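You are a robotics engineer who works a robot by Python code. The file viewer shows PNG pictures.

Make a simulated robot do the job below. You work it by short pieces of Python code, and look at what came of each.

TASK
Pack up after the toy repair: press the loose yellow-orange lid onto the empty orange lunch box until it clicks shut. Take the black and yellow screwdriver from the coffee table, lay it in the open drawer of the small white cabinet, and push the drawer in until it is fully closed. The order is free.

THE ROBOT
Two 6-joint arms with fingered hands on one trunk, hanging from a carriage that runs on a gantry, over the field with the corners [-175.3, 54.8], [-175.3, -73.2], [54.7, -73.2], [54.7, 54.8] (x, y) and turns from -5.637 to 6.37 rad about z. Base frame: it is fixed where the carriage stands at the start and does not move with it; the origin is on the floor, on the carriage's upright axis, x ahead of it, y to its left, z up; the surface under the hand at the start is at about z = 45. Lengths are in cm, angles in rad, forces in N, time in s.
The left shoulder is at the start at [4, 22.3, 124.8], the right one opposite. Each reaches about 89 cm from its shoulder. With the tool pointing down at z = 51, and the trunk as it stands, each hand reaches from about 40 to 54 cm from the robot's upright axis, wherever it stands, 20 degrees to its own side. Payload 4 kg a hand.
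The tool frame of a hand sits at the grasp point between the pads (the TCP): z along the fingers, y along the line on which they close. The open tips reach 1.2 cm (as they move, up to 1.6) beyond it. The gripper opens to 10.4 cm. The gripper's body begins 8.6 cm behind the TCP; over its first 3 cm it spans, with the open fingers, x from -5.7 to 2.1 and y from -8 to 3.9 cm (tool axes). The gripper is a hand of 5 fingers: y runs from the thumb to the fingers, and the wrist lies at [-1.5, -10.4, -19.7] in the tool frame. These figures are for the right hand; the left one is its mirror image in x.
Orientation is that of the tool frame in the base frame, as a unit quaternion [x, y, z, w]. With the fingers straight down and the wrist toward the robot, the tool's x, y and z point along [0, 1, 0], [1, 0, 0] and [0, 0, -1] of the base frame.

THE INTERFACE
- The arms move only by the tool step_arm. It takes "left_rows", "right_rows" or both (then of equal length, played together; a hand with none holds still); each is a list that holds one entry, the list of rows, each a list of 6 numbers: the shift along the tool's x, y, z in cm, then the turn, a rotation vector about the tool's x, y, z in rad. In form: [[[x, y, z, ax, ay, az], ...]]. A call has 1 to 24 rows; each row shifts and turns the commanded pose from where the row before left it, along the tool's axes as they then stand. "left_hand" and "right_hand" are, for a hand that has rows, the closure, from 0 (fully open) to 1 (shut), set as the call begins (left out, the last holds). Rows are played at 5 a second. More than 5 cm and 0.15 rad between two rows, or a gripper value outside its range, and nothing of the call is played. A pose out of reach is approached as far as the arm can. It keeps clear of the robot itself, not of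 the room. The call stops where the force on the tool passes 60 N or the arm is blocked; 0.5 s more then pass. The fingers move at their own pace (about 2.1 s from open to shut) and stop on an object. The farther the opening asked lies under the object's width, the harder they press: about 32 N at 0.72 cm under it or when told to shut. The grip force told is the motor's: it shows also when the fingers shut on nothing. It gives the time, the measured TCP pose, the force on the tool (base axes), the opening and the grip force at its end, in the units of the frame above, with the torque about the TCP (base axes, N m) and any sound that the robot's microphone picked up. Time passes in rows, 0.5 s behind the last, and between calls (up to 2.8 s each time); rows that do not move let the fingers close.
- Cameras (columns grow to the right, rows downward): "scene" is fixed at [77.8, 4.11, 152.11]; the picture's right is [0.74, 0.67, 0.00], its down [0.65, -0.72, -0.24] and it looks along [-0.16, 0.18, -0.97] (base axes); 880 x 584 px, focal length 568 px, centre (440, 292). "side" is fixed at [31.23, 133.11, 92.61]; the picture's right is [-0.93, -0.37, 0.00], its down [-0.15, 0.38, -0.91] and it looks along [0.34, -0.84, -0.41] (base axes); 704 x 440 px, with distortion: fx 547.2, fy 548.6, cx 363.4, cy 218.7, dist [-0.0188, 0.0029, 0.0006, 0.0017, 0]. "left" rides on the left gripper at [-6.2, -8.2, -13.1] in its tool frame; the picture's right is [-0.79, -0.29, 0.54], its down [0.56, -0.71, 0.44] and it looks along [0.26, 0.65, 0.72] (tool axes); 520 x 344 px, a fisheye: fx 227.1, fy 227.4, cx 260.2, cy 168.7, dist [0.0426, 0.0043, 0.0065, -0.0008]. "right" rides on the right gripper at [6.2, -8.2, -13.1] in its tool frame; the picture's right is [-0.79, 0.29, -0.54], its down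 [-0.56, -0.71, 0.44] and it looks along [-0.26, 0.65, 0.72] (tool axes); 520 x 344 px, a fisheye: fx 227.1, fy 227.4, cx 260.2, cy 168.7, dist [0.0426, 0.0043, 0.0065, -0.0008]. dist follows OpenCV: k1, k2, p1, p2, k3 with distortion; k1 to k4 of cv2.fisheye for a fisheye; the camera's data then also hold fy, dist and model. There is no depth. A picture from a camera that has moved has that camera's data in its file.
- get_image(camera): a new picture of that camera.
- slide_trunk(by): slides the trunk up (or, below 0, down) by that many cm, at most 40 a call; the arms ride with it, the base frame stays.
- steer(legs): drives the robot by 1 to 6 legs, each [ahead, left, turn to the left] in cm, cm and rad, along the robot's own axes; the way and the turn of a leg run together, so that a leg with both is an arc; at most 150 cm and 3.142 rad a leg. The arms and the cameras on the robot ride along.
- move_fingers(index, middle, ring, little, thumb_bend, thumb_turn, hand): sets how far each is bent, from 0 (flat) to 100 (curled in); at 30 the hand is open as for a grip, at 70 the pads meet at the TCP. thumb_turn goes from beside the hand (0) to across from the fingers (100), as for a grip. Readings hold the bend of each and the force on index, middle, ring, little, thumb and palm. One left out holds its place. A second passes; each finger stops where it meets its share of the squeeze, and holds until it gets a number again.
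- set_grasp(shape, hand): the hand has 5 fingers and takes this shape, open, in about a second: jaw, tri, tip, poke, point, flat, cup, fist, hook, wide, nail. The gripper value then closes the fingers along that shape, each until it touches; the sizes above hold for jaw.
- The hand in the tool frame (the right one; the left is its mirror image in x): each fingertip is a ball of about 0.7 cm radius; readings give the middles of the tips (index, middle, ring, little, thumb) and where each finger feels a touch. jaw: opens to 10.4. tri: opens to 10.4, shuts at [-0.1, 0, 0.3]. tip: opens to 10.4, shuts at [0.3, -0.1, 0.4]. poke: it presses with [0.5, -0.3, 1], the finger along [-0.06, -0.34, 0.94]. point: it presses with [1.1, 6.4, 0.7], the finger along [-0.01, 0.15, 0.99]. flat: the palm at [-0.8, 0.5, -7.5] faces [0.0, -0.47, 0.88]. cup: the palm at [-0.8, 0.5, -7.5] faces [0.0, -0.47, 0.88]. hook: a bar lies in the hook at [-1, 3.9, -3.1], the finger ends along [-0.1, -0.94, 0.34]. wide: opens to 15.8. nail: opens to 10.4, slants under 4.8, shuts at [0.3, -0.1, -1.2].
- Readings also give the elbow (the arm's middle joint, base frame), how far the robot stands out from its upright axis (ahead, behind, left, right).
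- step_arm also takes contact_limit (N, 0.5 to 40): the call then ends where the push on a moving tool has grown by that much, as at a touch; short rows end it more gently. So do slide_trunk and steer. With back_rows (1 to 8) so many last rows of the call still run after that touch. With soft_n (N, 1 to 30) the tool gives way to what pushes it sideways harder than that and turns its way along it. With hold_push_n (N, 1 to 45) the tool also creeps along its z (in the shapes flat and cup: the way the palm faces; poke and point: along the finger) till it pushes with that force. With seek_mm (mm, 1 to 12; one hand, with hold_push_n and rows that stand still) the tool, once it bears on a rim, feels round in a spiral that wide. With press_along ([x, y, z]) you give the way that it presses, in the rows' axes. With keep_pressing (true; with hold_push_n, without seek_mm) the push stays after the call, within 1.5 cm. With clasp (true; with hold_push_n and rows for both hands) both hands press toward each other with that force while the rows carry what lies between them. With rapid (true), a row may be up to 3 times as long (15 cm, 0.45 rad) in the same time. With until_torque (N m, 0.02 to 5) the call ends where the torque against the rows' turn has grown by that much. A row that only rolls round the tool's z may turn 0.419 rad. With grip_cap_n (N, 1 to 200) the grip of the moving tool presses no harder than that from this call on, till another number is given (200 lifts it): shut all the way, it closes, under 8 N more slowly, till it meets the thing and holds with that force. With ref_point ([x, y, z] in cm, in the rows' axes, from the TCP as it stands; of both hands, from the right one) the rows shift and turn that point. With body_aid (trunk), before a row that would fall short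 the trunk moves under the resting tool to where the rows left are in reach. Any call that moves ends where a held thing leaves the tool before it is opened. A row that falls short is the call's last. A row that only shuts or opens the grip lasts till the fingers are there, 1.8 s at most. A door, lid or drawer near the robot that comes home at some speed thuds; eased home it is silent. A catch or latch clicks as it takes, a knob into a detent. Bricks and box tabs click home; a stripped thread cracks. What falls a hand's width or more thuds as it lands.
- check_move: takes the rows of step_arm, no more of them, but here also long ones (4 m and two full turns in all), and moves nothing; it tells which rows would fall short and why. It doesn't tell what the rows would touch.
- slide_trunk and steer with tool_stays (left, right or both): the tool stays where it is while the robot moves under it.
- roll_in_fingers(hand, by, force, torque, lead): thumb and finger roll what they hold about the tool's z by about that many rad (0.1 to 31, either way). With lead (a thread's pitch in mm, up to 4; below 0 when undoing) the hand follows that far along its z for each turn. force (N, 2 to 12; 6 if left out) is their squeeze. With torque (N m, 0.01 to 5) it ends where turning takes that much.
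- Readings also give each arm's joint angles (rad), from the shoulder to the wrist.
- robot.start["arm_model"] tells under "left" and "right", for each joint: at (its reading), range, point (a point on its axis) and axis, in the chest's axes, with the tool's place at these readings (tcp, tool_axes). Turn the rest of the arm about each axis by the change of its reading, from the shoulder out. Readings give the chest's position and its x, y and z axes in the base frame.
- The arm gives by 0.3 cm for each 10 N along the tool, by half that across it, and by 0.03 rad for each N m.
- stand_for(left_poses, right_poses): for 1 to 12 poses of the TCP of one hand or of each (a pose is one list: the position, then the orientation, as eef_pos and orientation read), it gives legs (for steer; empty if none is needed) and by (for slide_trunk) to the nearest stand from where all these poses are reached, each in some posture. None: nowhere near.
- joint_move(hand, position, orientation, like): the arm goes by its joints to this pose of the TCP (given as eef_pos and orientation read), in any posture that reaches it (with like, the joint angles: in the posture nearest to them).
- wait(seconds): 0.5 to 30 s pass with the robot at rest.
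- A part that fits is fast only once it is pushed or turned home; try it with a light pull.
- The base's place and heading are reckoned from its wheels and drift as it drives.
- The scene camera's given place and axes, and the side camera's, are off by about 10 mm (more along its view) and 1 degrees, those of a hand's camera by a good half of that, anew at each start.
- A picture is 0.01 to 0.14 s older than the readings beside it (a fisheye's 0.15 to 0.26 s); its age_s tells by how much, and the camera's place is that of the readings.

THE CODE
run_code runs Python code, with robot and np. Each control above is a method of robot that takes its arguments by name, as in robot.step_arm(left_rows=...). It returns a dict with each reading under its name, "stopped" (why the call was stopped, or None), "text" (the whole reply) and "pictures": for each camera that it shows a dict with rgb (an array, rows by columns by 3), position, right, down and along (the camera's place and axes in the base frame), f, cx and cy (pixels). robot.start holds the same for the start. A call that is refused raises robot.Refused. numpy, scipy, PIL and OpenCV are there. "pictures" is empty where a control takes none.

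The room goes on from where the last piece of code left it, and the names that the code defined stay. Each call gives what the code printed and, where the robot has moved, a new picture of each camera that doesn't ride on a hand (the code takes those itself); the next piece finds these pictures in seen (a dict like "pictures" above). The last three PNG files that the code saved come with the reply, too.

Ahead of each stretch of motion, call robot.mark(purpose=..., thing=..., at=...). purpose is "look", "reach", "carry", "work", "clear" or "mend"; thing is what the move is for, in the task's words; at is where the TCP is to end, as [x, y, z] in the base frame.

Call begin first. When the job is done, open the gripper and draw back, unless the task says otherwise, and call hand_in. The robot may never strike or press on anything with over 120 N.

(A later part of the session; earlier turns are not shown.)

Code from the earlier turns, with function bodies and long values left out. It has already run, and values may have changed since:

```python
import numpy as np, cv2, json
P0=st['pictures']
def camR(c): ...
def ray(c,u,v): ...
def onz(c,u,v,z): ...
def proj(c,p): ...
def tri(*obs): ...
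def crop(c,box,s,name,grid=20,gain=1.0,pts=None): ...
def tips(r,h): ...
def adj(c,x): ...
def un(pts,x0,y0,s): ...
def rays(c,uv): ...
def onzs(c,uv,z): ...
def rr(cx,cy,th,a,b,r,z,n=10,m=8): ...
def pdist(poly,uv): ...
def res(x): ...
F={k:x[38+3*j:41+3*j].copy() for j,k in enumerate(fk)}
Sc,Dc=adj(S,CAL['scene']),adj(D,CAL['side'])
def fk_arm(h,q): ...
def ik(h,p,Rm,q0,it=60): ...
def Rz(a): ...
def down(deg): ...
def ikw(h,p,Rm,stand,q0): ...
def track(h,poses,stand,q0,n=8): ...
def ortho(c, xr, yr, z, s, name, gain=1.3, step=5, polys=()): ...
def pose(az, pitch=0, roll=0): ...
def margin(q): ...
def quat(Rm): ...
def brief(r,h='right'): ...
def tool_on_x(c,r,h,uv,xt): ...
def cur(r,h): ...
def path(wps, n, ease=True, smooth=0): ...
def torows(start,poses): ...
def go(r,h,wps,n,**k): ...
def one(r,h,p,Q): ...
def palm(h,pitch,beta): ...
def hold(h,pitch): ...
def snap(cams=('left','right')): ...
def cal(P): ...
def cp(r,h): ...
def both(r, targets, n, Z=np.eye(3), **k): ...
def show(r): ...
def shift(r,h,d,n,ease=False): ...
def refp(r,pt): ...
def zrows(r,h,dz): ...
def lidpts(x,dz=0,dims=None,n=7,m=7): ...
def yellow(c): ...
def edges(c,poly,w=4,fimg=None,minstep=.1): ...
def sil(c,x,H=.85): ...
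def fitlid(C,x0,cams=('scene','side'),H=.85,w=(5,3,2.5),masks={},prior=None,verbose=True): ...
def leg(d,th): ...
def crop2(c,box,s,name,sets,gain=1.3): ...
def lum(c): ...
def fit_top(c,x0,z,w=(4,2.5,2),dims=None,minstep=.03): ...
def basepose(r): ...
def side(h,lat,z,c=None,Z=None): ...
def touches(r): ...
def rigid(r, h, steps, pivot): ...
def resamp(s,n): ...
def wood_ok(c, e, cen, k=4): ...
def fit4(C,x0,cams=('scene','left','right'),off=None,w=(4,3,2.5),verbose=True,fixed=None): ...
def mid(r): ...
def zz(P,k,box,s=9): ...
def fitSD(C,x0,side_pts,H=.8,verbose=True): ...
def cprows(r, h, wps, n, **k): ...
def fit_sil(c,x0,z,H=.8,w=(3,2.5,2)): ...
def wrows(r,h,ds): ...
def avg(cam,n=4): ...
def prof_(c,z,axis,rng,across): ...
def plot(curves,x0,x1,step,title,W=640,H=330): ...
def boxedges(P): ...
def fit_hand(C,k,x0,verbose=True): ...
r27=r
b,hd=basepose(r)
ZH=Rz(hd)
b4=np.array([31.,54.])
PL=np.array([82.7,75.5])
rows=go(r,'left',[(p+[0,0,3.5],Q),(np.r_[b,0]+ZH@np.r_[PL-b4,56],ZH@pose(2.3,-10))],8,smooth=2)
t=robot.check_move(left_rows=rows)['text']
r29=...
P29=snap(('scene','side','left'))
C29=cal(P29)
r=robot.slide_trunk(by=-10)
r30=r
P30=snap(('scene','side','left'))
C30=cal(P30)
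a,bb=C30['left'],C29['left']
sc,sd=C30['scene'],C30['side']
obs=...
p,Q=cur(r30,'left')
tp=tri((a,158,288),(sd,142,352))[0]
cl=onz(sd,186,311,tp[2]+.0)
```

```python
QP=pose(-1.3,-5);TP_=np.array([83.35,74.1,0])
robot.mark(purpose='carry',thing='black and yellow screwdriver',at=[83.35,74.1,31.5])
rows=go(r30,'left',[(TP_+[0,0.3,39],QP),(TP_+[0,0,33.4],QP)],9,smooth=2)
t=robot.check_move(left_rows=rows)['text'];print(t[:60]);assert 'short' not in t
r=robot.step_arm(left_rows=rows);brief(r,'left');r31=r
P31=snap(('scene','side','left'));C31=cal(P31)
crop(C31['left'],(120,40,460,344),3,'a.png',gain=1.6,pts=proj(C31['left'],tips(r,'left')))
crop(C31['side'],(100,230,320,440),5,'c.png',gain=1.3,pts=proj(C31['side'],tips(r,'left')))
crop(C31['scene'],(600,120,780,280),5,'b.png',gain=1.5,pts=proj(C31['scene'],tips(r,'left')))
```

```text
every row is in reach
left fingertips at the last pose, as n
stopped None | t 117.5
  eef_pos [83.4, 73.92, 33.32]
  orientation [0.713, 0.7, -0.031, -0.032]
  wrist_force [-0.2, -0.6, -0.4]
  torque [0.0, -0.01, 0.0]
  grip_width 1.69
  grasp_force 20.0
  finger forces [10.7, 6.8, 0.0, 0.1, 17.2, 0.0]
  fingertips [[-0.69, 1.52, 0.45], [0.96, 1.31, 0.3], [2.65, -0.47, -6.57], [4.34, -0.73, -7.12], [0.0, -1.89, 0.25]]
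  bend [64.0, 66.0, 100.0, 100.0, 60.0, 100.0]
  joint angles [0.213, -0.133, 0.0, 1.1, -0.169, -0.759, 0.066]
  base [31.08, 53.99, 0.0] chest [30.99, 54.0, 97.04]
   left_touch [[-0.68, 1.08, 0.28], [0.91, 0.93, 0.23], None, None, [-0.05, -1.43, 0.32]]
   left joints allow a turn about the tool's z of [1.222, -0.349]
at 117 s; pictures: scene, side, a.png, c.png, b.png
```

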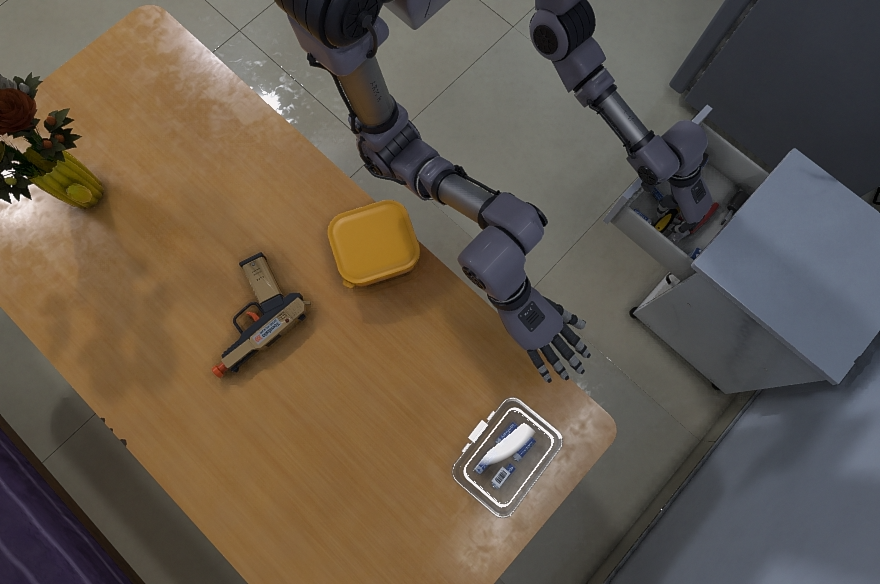

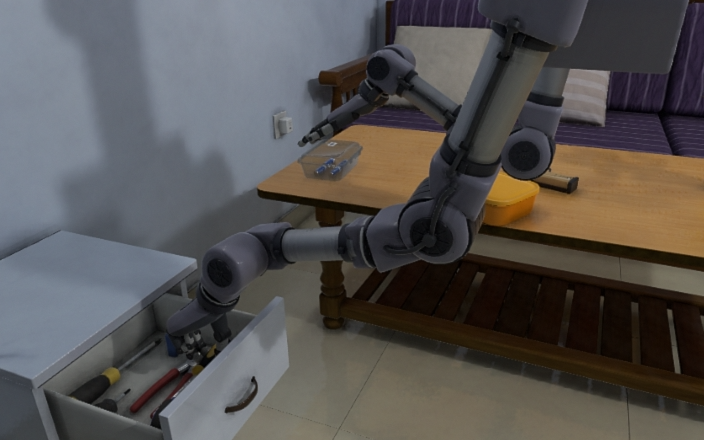

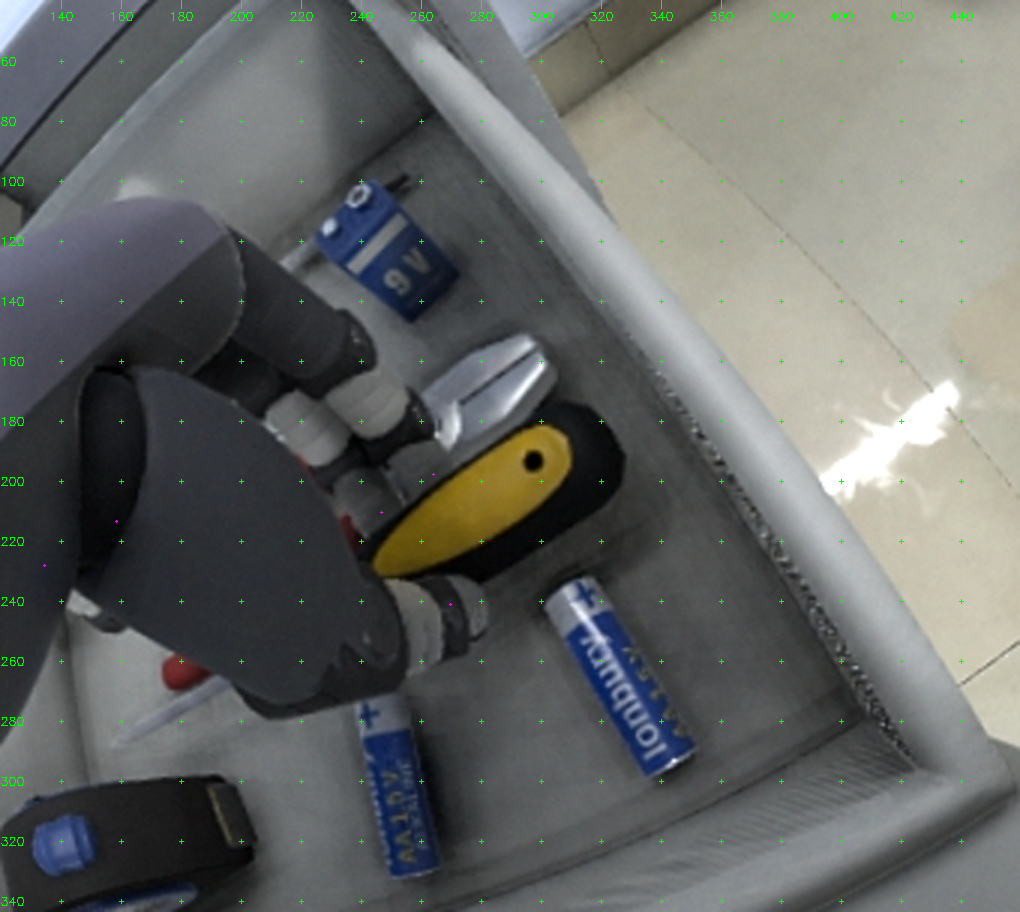

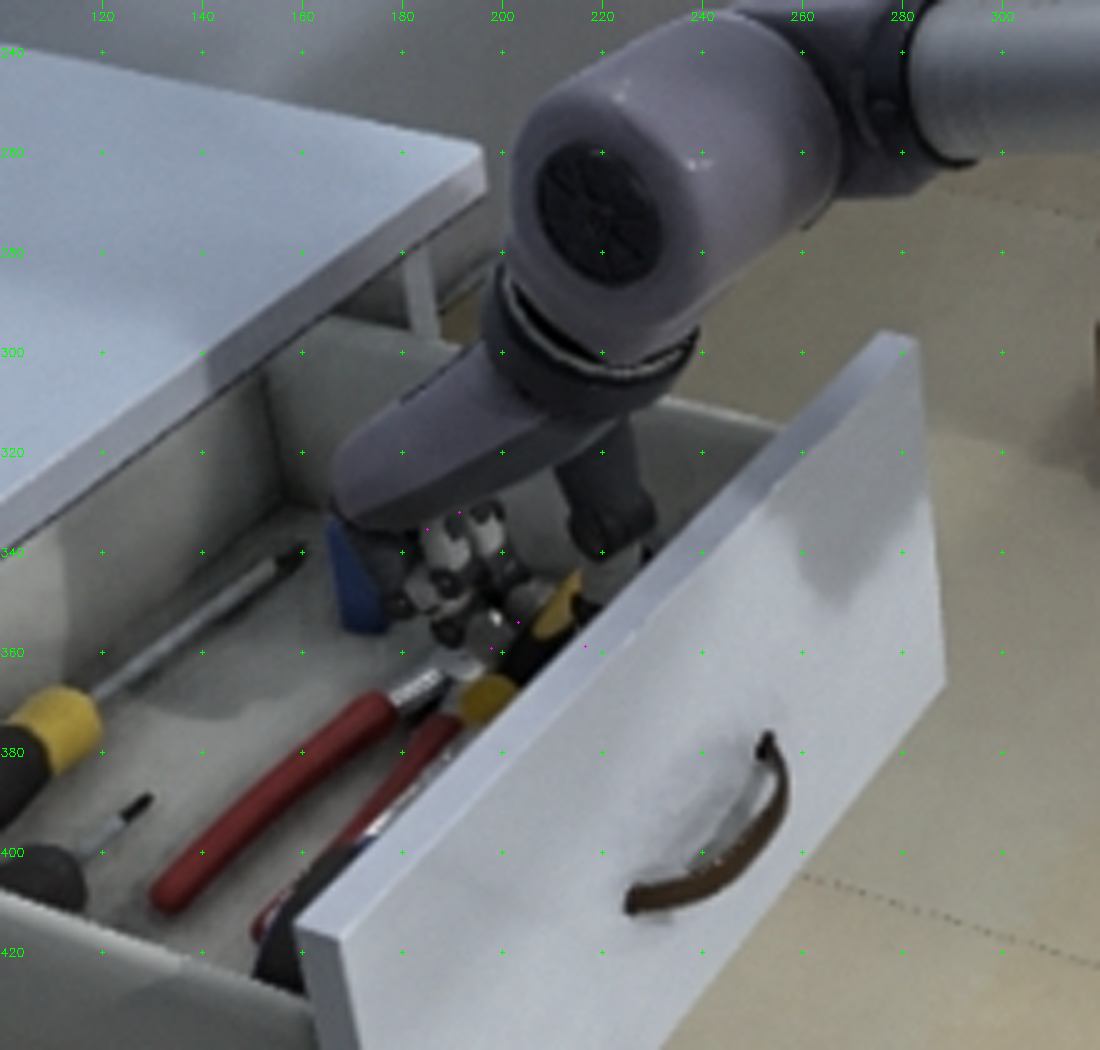

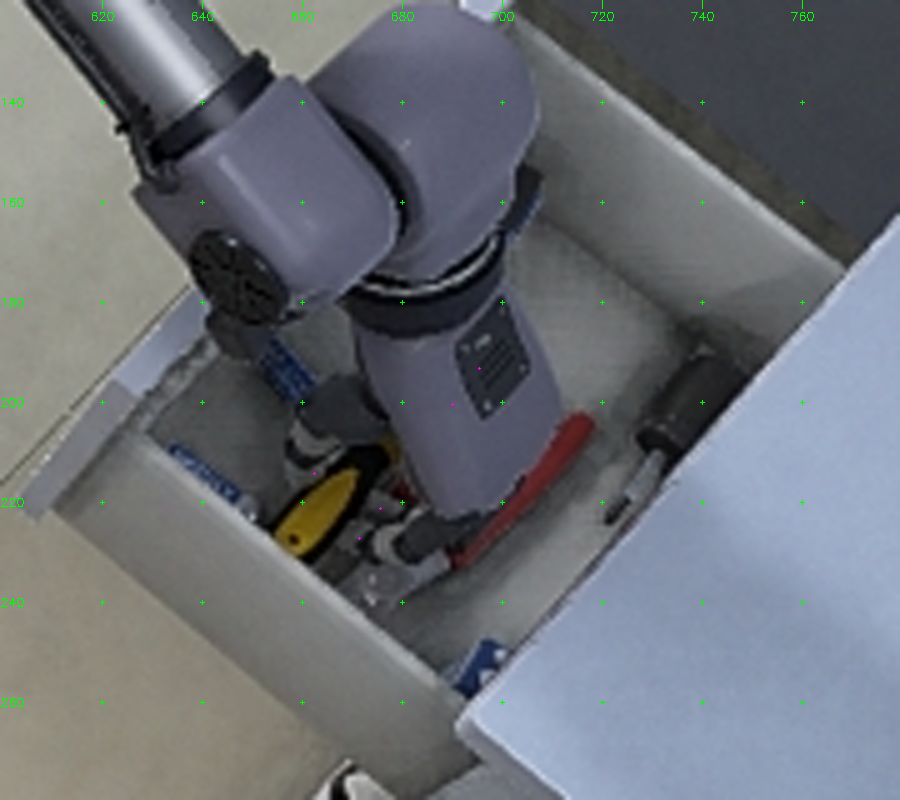

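```python
c=C31['left']
for z in(30,30.5,31): 
    A_,B_=onz(c,310,234.5,z),onz(c,343.5,294.5,z);print(z,A_,B_,np.linalg.norm(A_-B_),'plier tip',onz(c,300,155,z),'red end',onz(c,175,264,z))
print('wall floor',onz(c,330,178,29.8))
p,Q=cur(r31,'left')
rows=go(r31,'left',[(np.array([83.35,74.1,30.8]),QP)],12,ease=False)
r=robot.step_arm(left_rows=rows,contact_limit=2.5);brief(r,'left');r32=r
P32=snap(('scene','side','left'));C32=cal(P32)
crop(C32['left'],(120,40,460,344),3,'a.png',gain=1.6,pts=proj(C32['left'],tips(r,'left')))
crop(C32['scene'],(600,120,780,280),5,'b.png',gain=1.5,pts=proj(C32['scene'],tips(r,'left')))
```

```text
30 [81.353 72.04  30.   ] [76.174 71.883 30.   ] 5.181461109539775 plier tip [87.894 69.431 30.   ] red end [85.648 87.209 30.   ]
30.5 [81.215 71.92  30.5  ] [76.189 71.768 30.5  ] 5.028351195997454 plier tip [87.562 69.389 30.5  ] red end [85.383 86.641 30.5  ]
31 [81.077 71.801 31.   ] [76.204 71.653 31.   ] 4.875241282455146 plier tip [87.231 69.346 31.   ] red end [85.118 86.073 31.   ]
wall floor [84.487 68.395 29.8  ]
stopped stopped in row 11 (left hand): the force on the tool changed by as much as was asked; the commanded pose now lies on the row's line, as far along as the tool got | t 120.1
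  eef_pos [83.39, 74.05, 31.48]
  orientation [0.716, 0.697, -0.03, -0.031]
  wrist_force [-1.1, -0.4, 0.7]
  torque [0.02, -0.05, -0.06]
  grip_width 1.69
  grasp_force 19.8
  finger forces [10.8, 8.5, 0.1, 0.1, 17.9, 0.0]
  fingertips [[-0.69, 1.52, 0.45], [0.96, 1.31, 0.3], [2.65, -0.47, -6.57], [4.34, -0.73, -7.12], [0.0, -1.89, 0.25]]
  bend [64.0, 66.0, 100.0, 100.0, 60.0, 100.0]
  joint angles [0.234, -0.124, 0.0, 1.009, -0.166, -0.689, 0.068]
  base [31.08, 53.99, 0.0] chest [30.98, 54.0, 97.04]
   left_touch [[-0.68, 1.15, 0.21], [1.04, 1.09, 0.19], None, None, [-0.04, -1.44, 0.53]]
   left joints allow a turn about the tool's z of [1.047, -0.524]
   stopped in row 11 (left hand) the force on the tool changed by as much as was asked; the commanded pose now lies on the row's line, as far along as the tool got
at 120 s; pictures: scene, side, a.png, b.png
```

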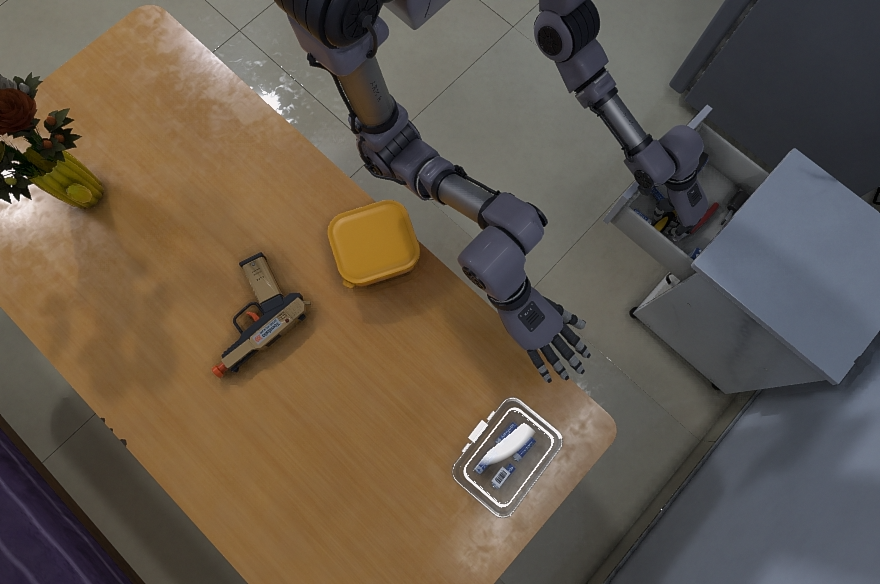

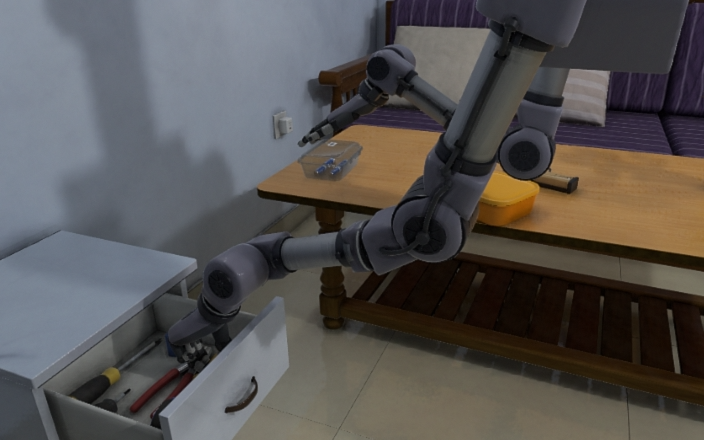

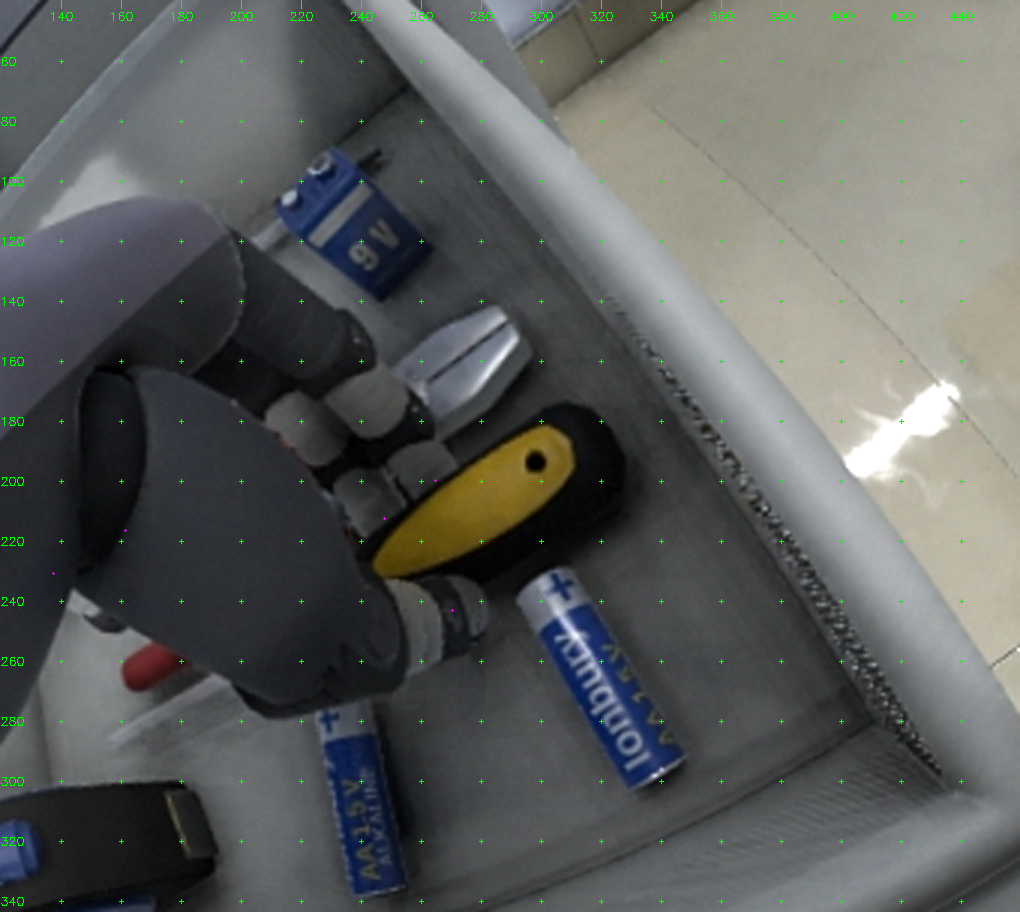

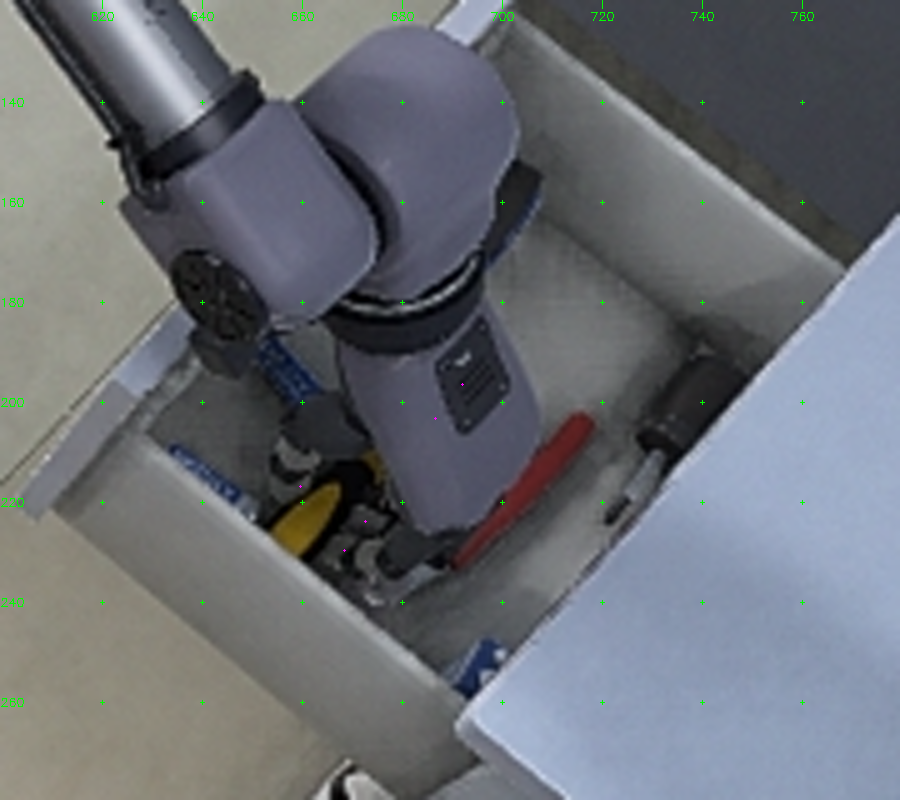

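```python
robot.mark(purpose='clear',thing='black and yellow screwdriver',at=[58,79.5,38])
p,Q=cur(r32,'left')
first=[(p,Q)]*3+[(p+[0,0,.6],Q),(p+[0,0,1.9],Q)]
rest=path([(p+[0,0,1.9],Q),(p+[0,.2,6],Q),(np.array([82.6,75.5,47]),Q),(np.array([66,79,47]),pose(0,0)),(np.array([58,79.5,37.8]),pose(0,2))],19,smooth=3)
print([np.round(a,1).tolist() for a,_ in rest])
rows=torows((p,Q),first+rest)
t=robot.check_move(left_rows=rows)['text'];print(t[:60]);assert 'short' not in t
r=robot.step_arm(left_rows=rows,left_hand=.70);brief(r,'left');r33=r
P33=snap(('scene','side','left'));C33=cal(P33)
crop(C33['left'],(100,0,460,300),3,'a.png',gain=1.4,pts=proj(C33['left'],[F[k] for k in F if k.startswith(('front','top'))]))
crop(C33['side'],(0,210,360,440),3,'c.png',gain=1.3,pts=proj(C33['side'],tips(r,'left')))
crop(C33['scene'],(590,90,800,290),5,'b.png',gain=1.5)
```

```text
[[83.4, 74.1, 34.4], [83.4, 74.2, 35.8], [83.3, 74.3, 37.6], [83.2, 74.5, 39.7], [83.0, 74.9, 42.0], [82.8, 75.2, 44.6], [81.7, 75.6, 46.4], [79.4, 76.2, 47.0], [76.5, 76.8, 47.0], [73.6, 77.4, 47.0], [70.7, 78.0, 47.0], [67.9, 78.6, 46.9], [65.5, 79.0, 46.1], [63.7, 79.1, 44.4], [62.2, 79.2, 42.6], [60.8, 79.3, 41.0], [59.6, 79.4, 39.6], [58.7, 79.5, 38.6], [58.0, 79.5, 37.8]]
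every row is in reach
left fingertips at the last pose, as n
stopped None | t 126.5
  eef_pos [57.9, 79.48, 37.72]
  orientation [0.706, 0.708, 0.012, 0.013]
  wrist_force [0.1, 0.3, -0.2]
  torque [0.01, 0.01, 0.0]
  grip_width 3.22
  grasp_force 0.0
  finger forces [0.1, 0.0, 0.1, 0.0, 0.1, 0.1]
  fingertips [[-0.87, 2.38, 0.38], [1.0, 2.27, 0.46], [2.61, -0.66, -5.48], [4.18, -1.01, -6.14], [0.0, -2.42, 0.32]]
  bend [58.0, 58.0, 95.0, 96.0, 57.0, 100.0]
  joint angles [-0.62, -0.059, 0.0, 1.958, -0.028, -0.658, -0.031]
  base [31.08, 53.99, 0.0] chest [30.98, 54.0, 97.04]
   left joints allow a turn about the tool's z of [2.269, -0.175]
at 127 s; pictures: scene, side, a.png, c.png, b.png
```

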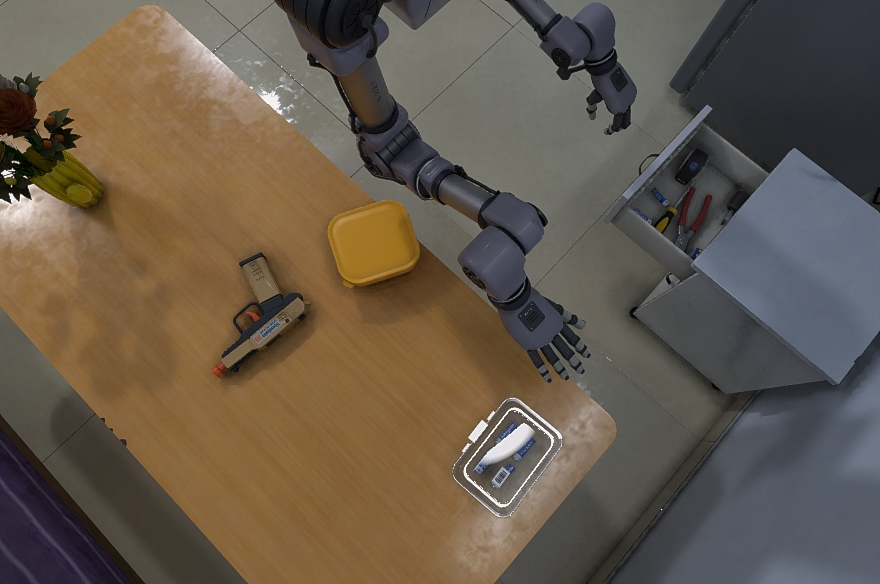

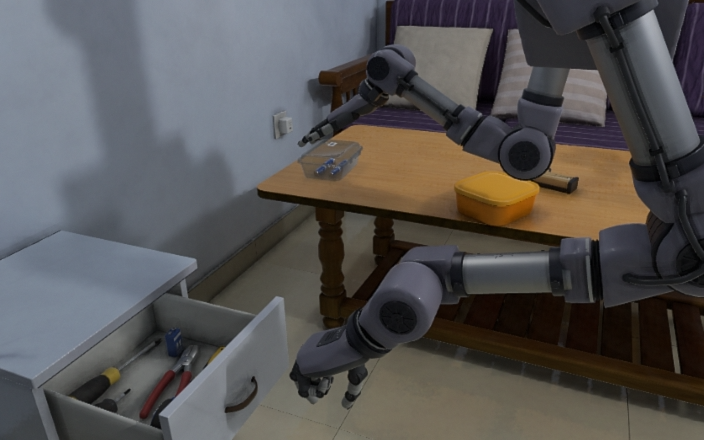

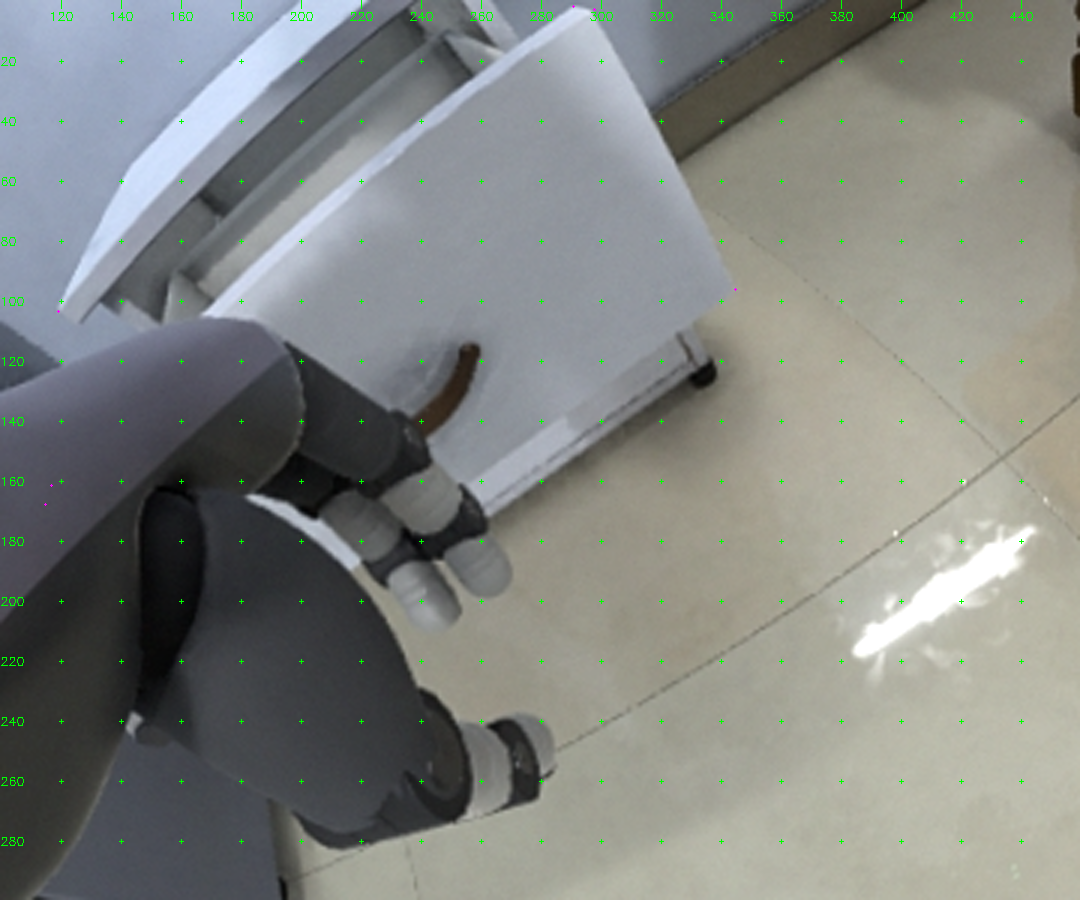

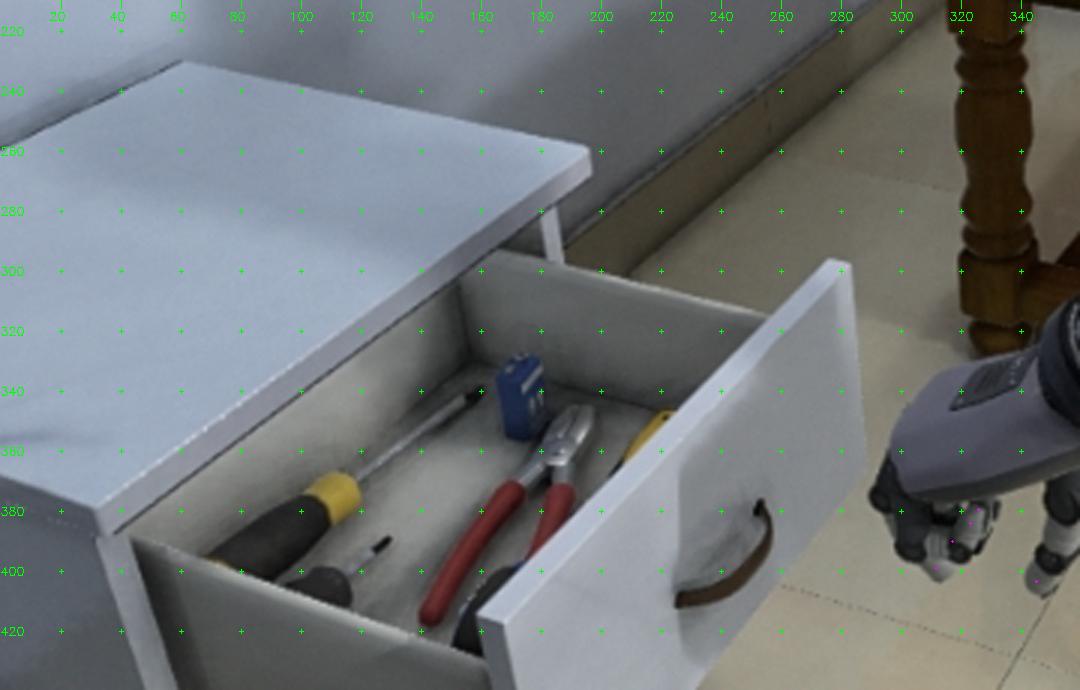

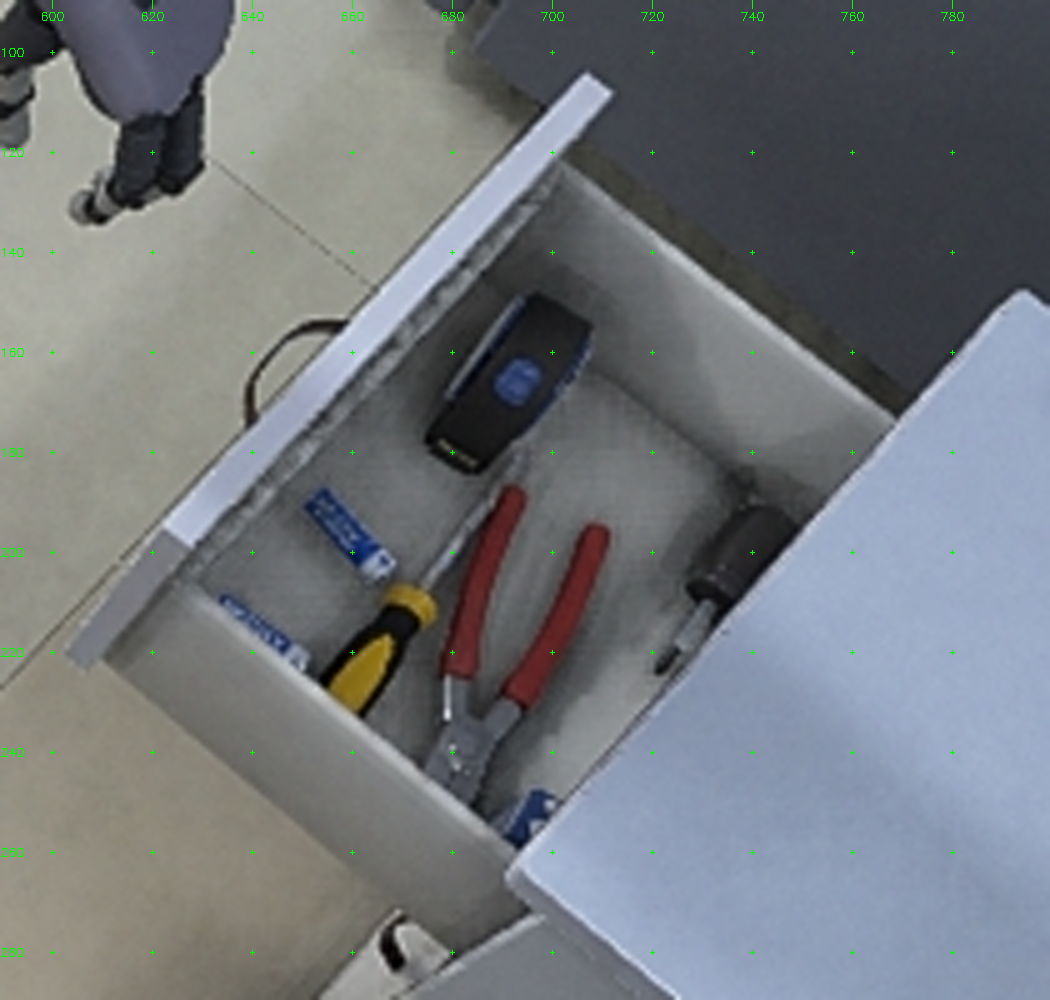

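```python
P=snap(['scene','side','left'])
print(brief(r33,'left'))
from PIL import Image
for k in ['scene','side','left']:
    im=Image.fromarray(P[k]['rgb'].astype(np.uint8))
    im=im.resize((int(im.width*1.6),int(im.height*1.6)),Image.LANCZOS)
    im.save(f'/tmp/n_{k}.png')
print({k:np.round(v,1).tolist() for k,v in F.items()})
```

```text
stopped None | t 126.5
  eef_pos [57.9, 79.48, 37.72]
  orientation [0.706, 0.708, 0.012, 0.013]
  wrist_force [0.1, 0.3, -0.2]
  torque [0.01, 0.01, 0.0]
  grip_width 3.22
  grasp_force 0.0
  finger forces [0.1, 0.0, 0.1, 0.0, 0.1, 0.1]
  fingertips [[-0.87, 2.38, 0.38], [1.0, 2.27, 0.46], [2.61, -0.66, -5.48], [4.18, -1.01, -6.14], [0.0, -2.42, 0.32]]
  bend [58.0, 58.0, 95.0, 96.0, 57.0, 100.0]
  joint angles [-0.62, -0.059, 0.0, 1.958, -0.028, -0.658, -0.031]
  base [31.08, 53.99, 0.0] chest [30.98, 54.0, 97.04]
   left joints allow a turn about the tool's z of [2.269, -0.175]
None
{'top front -y': [91.9, 63.2, 44.8], 'top front +y': [91.7, 97.7, 44.7], 'top back -y': [125.8, 63.3, 44.8], 'front outer -y': [72.6, 66.0, 42.7], 'front inner -y': [73.7, 66.2, 42.9], 'front outer +y': [72.6, 95.1, 42.7], 'front inner +y': [73.8, 95.0, 42.7], 'front bottom -y': [72.5, 66.1, 28.5], 'plier pivot': [87.1, 73.4, 30.7], 'stub tip': [92.7, 83.1, 30.6], 'hole': [67.6, 11.9, 47.6], 'tip': [79.7, 24.2, 46.1], 'label': [90.2, 7.4, 51.1], 'caster': [94.6, 65.4, 0.5]}
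at 127 s; pictures: n_scene.png, n_side.png, n_left.png
```

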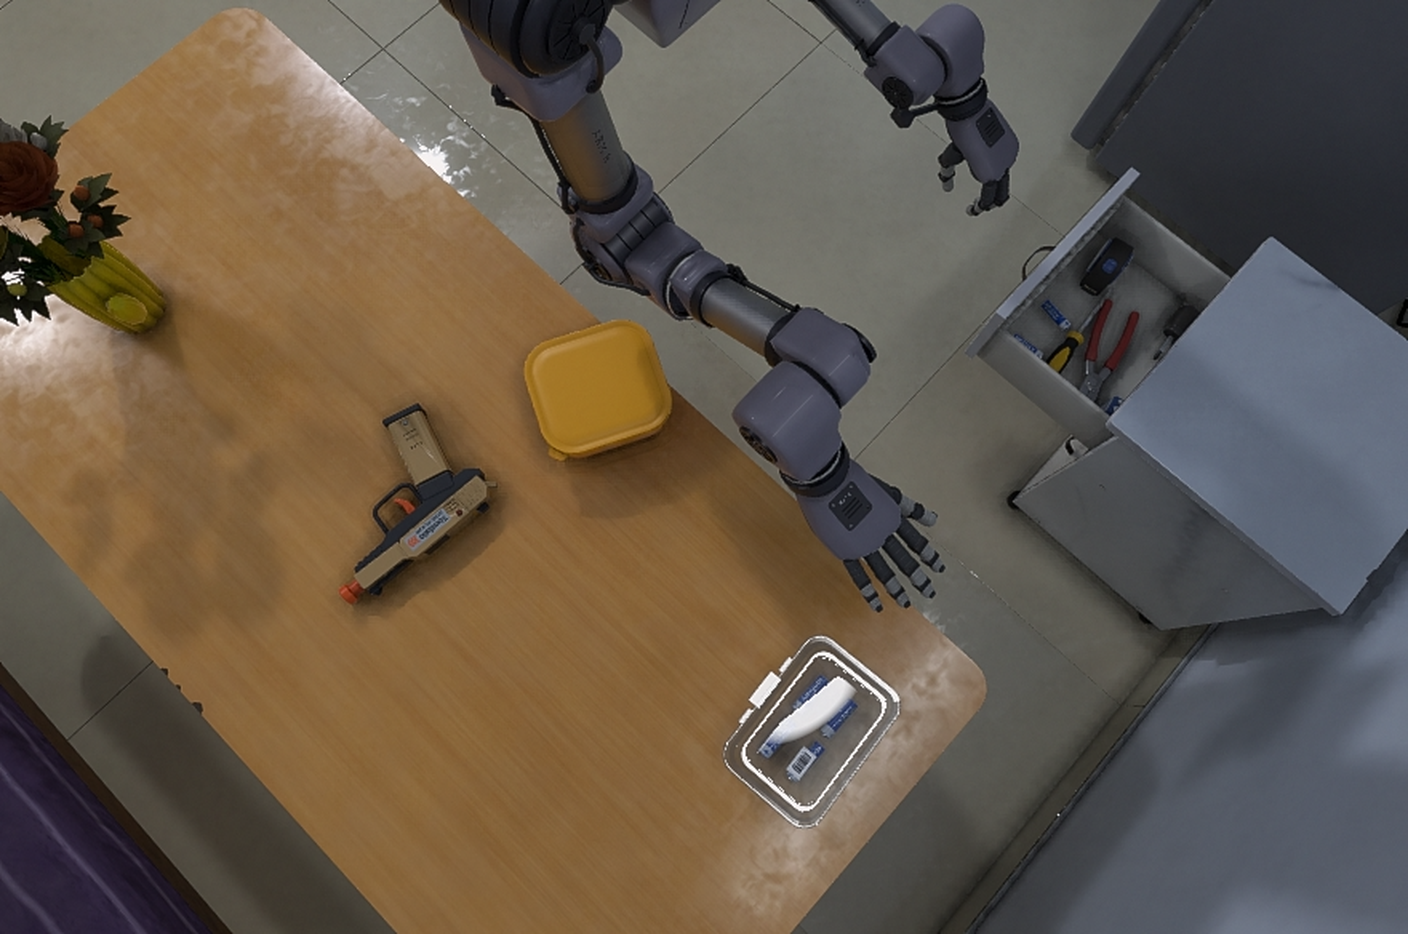

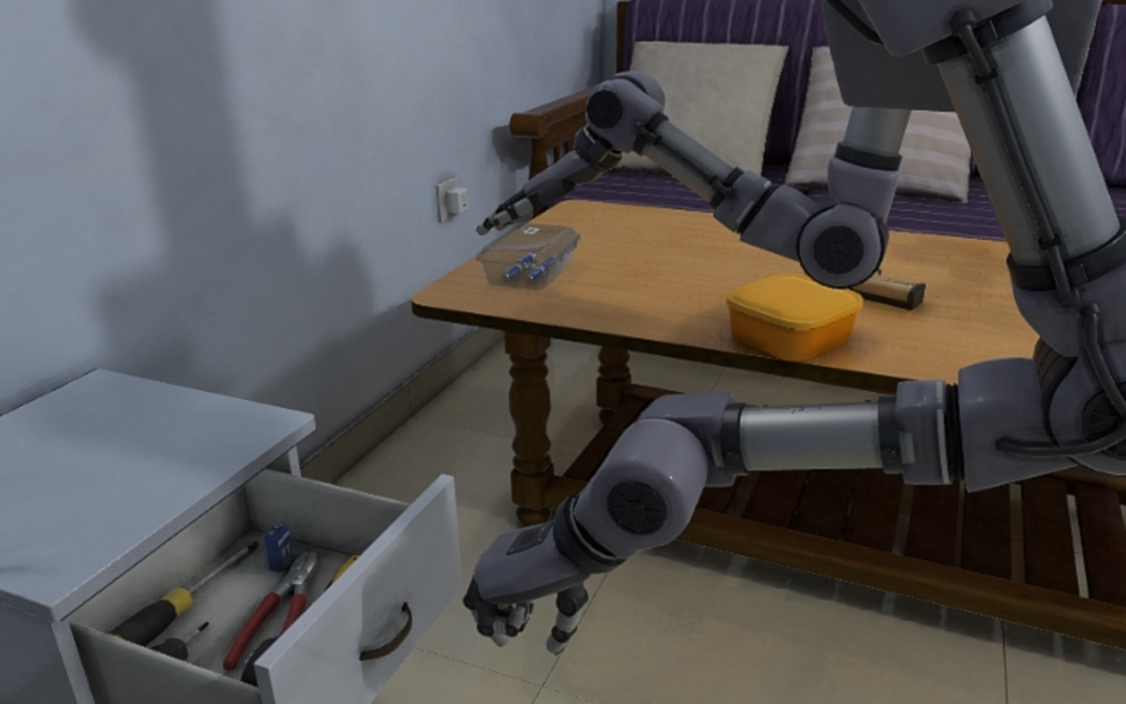

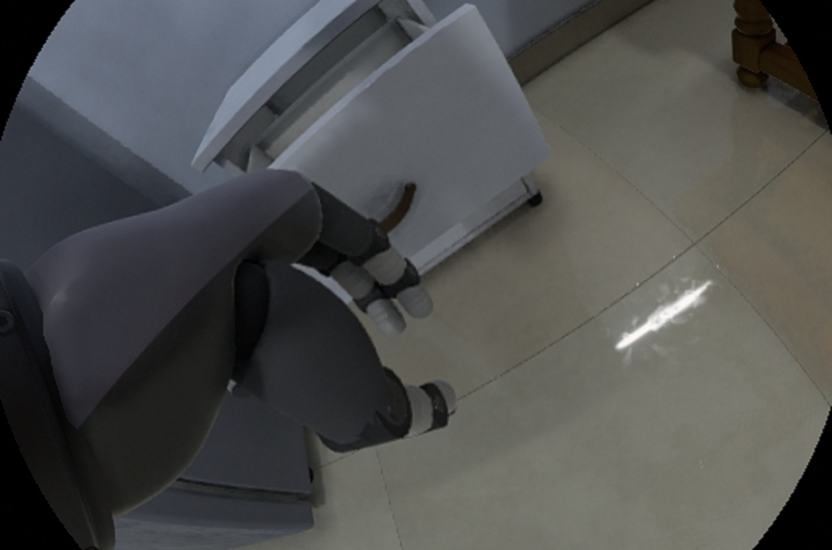

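```python
def w(u,v,z=30.5): return np.array(onz(Sc,u,v,z))
p0=w(675,236);p1=w(680.5,242)
h0=(w(702,192)+w(716,204))/2;h1=(w(692.5,187)+w(709,195))/2
a0=np.degrees(np.arctan2(*(h0-p0)[[1,0]]));a1=np.degrees(np.arctan2(*(h1-p1)[[1,0]]))
print(p0,p1,np.linalg.norm(p1-p0),h0,h1,a0,a1)
a=zz(P0,'scene',(600,130,780,290),4);b=zz(P,'scene',(600,130,780,290),4)
Image.fromarray(np.hstack([a,b])).save('/tmp/cmp.png')
rows=wrows(r33,'left',[[1.2,0,0]]*22)
print(robot.check_move(left_rows=rows)['text'])
```

```text
[86.91  73.372 30.5  ] [88.685 73.097 30.5  ] 1.7964064852944563 [86.896 86.106 30.5  ] [84.471 86.18  30.5  ] 90.06195092828972 107.85471819456079
every row is in reach
left fingertips at the last pose, as now bent (base frame): [[86.6, 78.8, 37.6], [86.6, 80.6, 37.6], [83.4, 82.2, 43.4], [83.1, 83.8, 44.0], [81.9, 79.6, 37.5]]
at 127 s; pictures: scene, side, cmp.png
```

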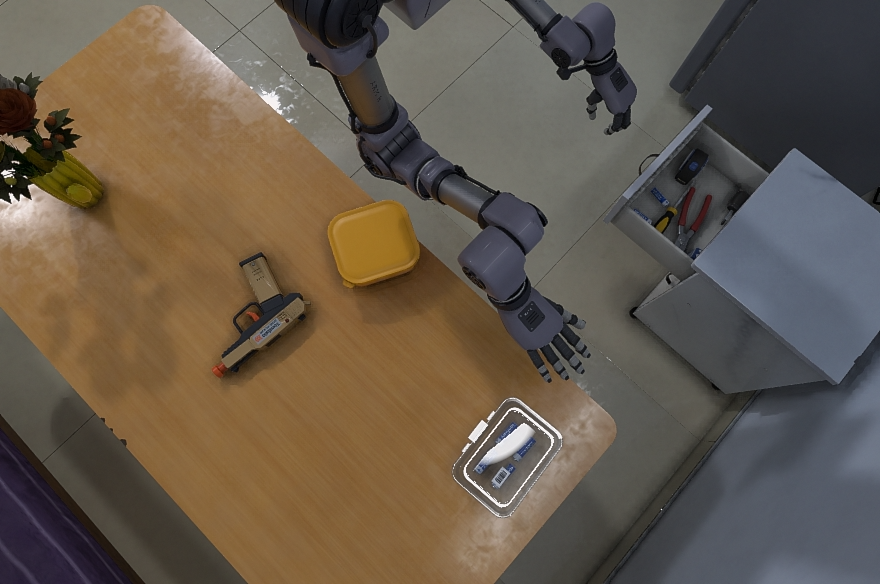

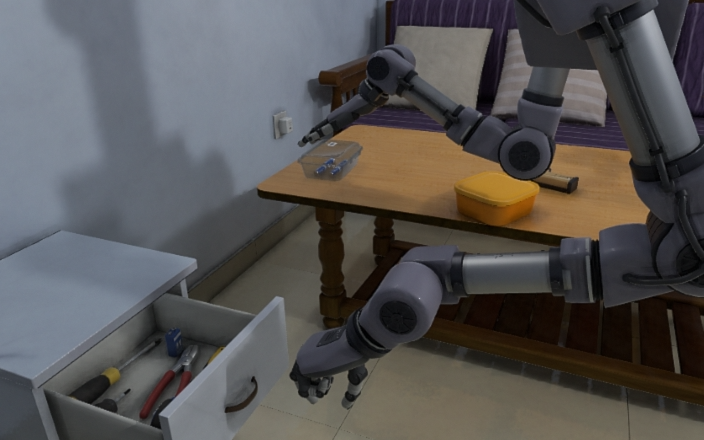

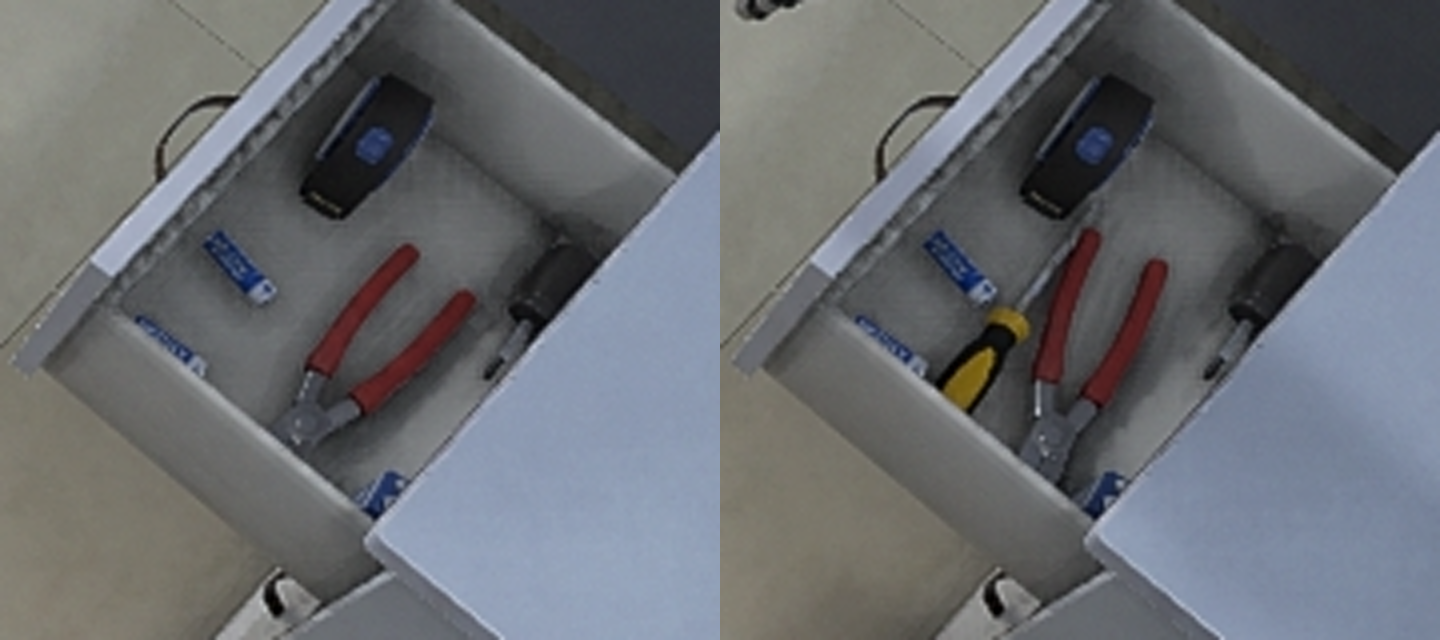

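```python
robot.mark(purpose='work', thing='drawer of the small white cabinet', at=[81.5,79.5,37.7])
r34=robot.set_grasp(shape='flat', hand='left')
print(np.round(tips(r34,'left'),1))
prof=np.array([.4,.6,.7,.7,.7,.8]+[1.1]*14+[.9,.7,.5,.4]); prof*=21.2/prof.sum()
r35=robot.step_arm(left_rows=wrows(r34,'left',[[d,0,0] for d in prof]),contact_limit=18)
brief(r35,'left'); show(r35)
print(np.round(tips(r35,'left'),1))
P=snap(['scene','side','left'])
Image.fromarray(zz(P,'scene',(600,100,860,340),4)).save('/tmp/a.png')
Image.fromarray(zz(P,'side',(0,220,320,440),4)).save('/tmp/b.png')
Image.fromarray(zz(P,'left',(0,0,520,344),2)).save('/tmp/c.png')
```

```text
[[67.1 77.8 40.2]
 [67.9 80.4 39.4]
 [66.9 82.8 39.6]
 [64.5 85.1 40.7]
 [63.  74.7 42.5]]
stopped None | t 136.5
  eef_pos [79.23, 79.5, 37.85]
  orientation [0.706, 0.708, 0.012, 0.014]
  wrist_force [-2.1, -0.4, 0.4]
  torque [0.03, -0.01, -0.02]
  grip_width 9.6
  grasp_force 0.1
  finger forces [0.0, 1.3, 0.0, 0.0, 0.0, 0.0]
  fingertips [[-1.47, 9.45, -2.42], [1.06, 10.88, -2.45], [3.46, 9.71, -2.36], [5.9, 7.51, -3.68], [-4.08, 5.74, -4.69]]
  bend [1.0, 0.0, 0.0, 0.0, 70.0, 0.0]
  joint angles [-0.021, -0.033, 0.0, 1.511, -0.038, -0.81, 0.009]
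  base [31.08, 53.99, 0.0] chest [31.03, 53.99, 96.96]
   left_touch [None, [1.05, 11.71, -2.25], None, None, None]
   left joints allow a turn about the tool's z of [2.443, -0.873]
stopped None t 136.5 {'left_touch': [None, [1.05, 11.71, -2.25], None, None, None]}
left tips [[90.01, 80.6, 40.7], [88.84, 82.99, 40.56]] F [-2.1, -0.4, 0.4] ff [0.0, 1.3, 0.0, 0.0, 0.0, 0.0] loc [[1.06, 10.88, -2.45], [3.46, 9.71, -2.36]]
right tips [[87.75, 28.64, 57.46], [86.57, 26.14, 57.46]] F [0.1, 0.0, 1.0] ff [0.0, 0.0, 0.0, 0.1, 0.0, 0.0] loc [[-1.0, 10.71, -1.92], [-3.49, 9.51, -2.05]]
[[88.6 78.1 40.6]
 [90.  80.6 40.7]
 [88.8 83.  40.6]
 [86.6 85.4 41.8]
 [84.8 75.4 42.8]]
at 137 s; pictures: scene, side, a.png, b.png, c.png
```

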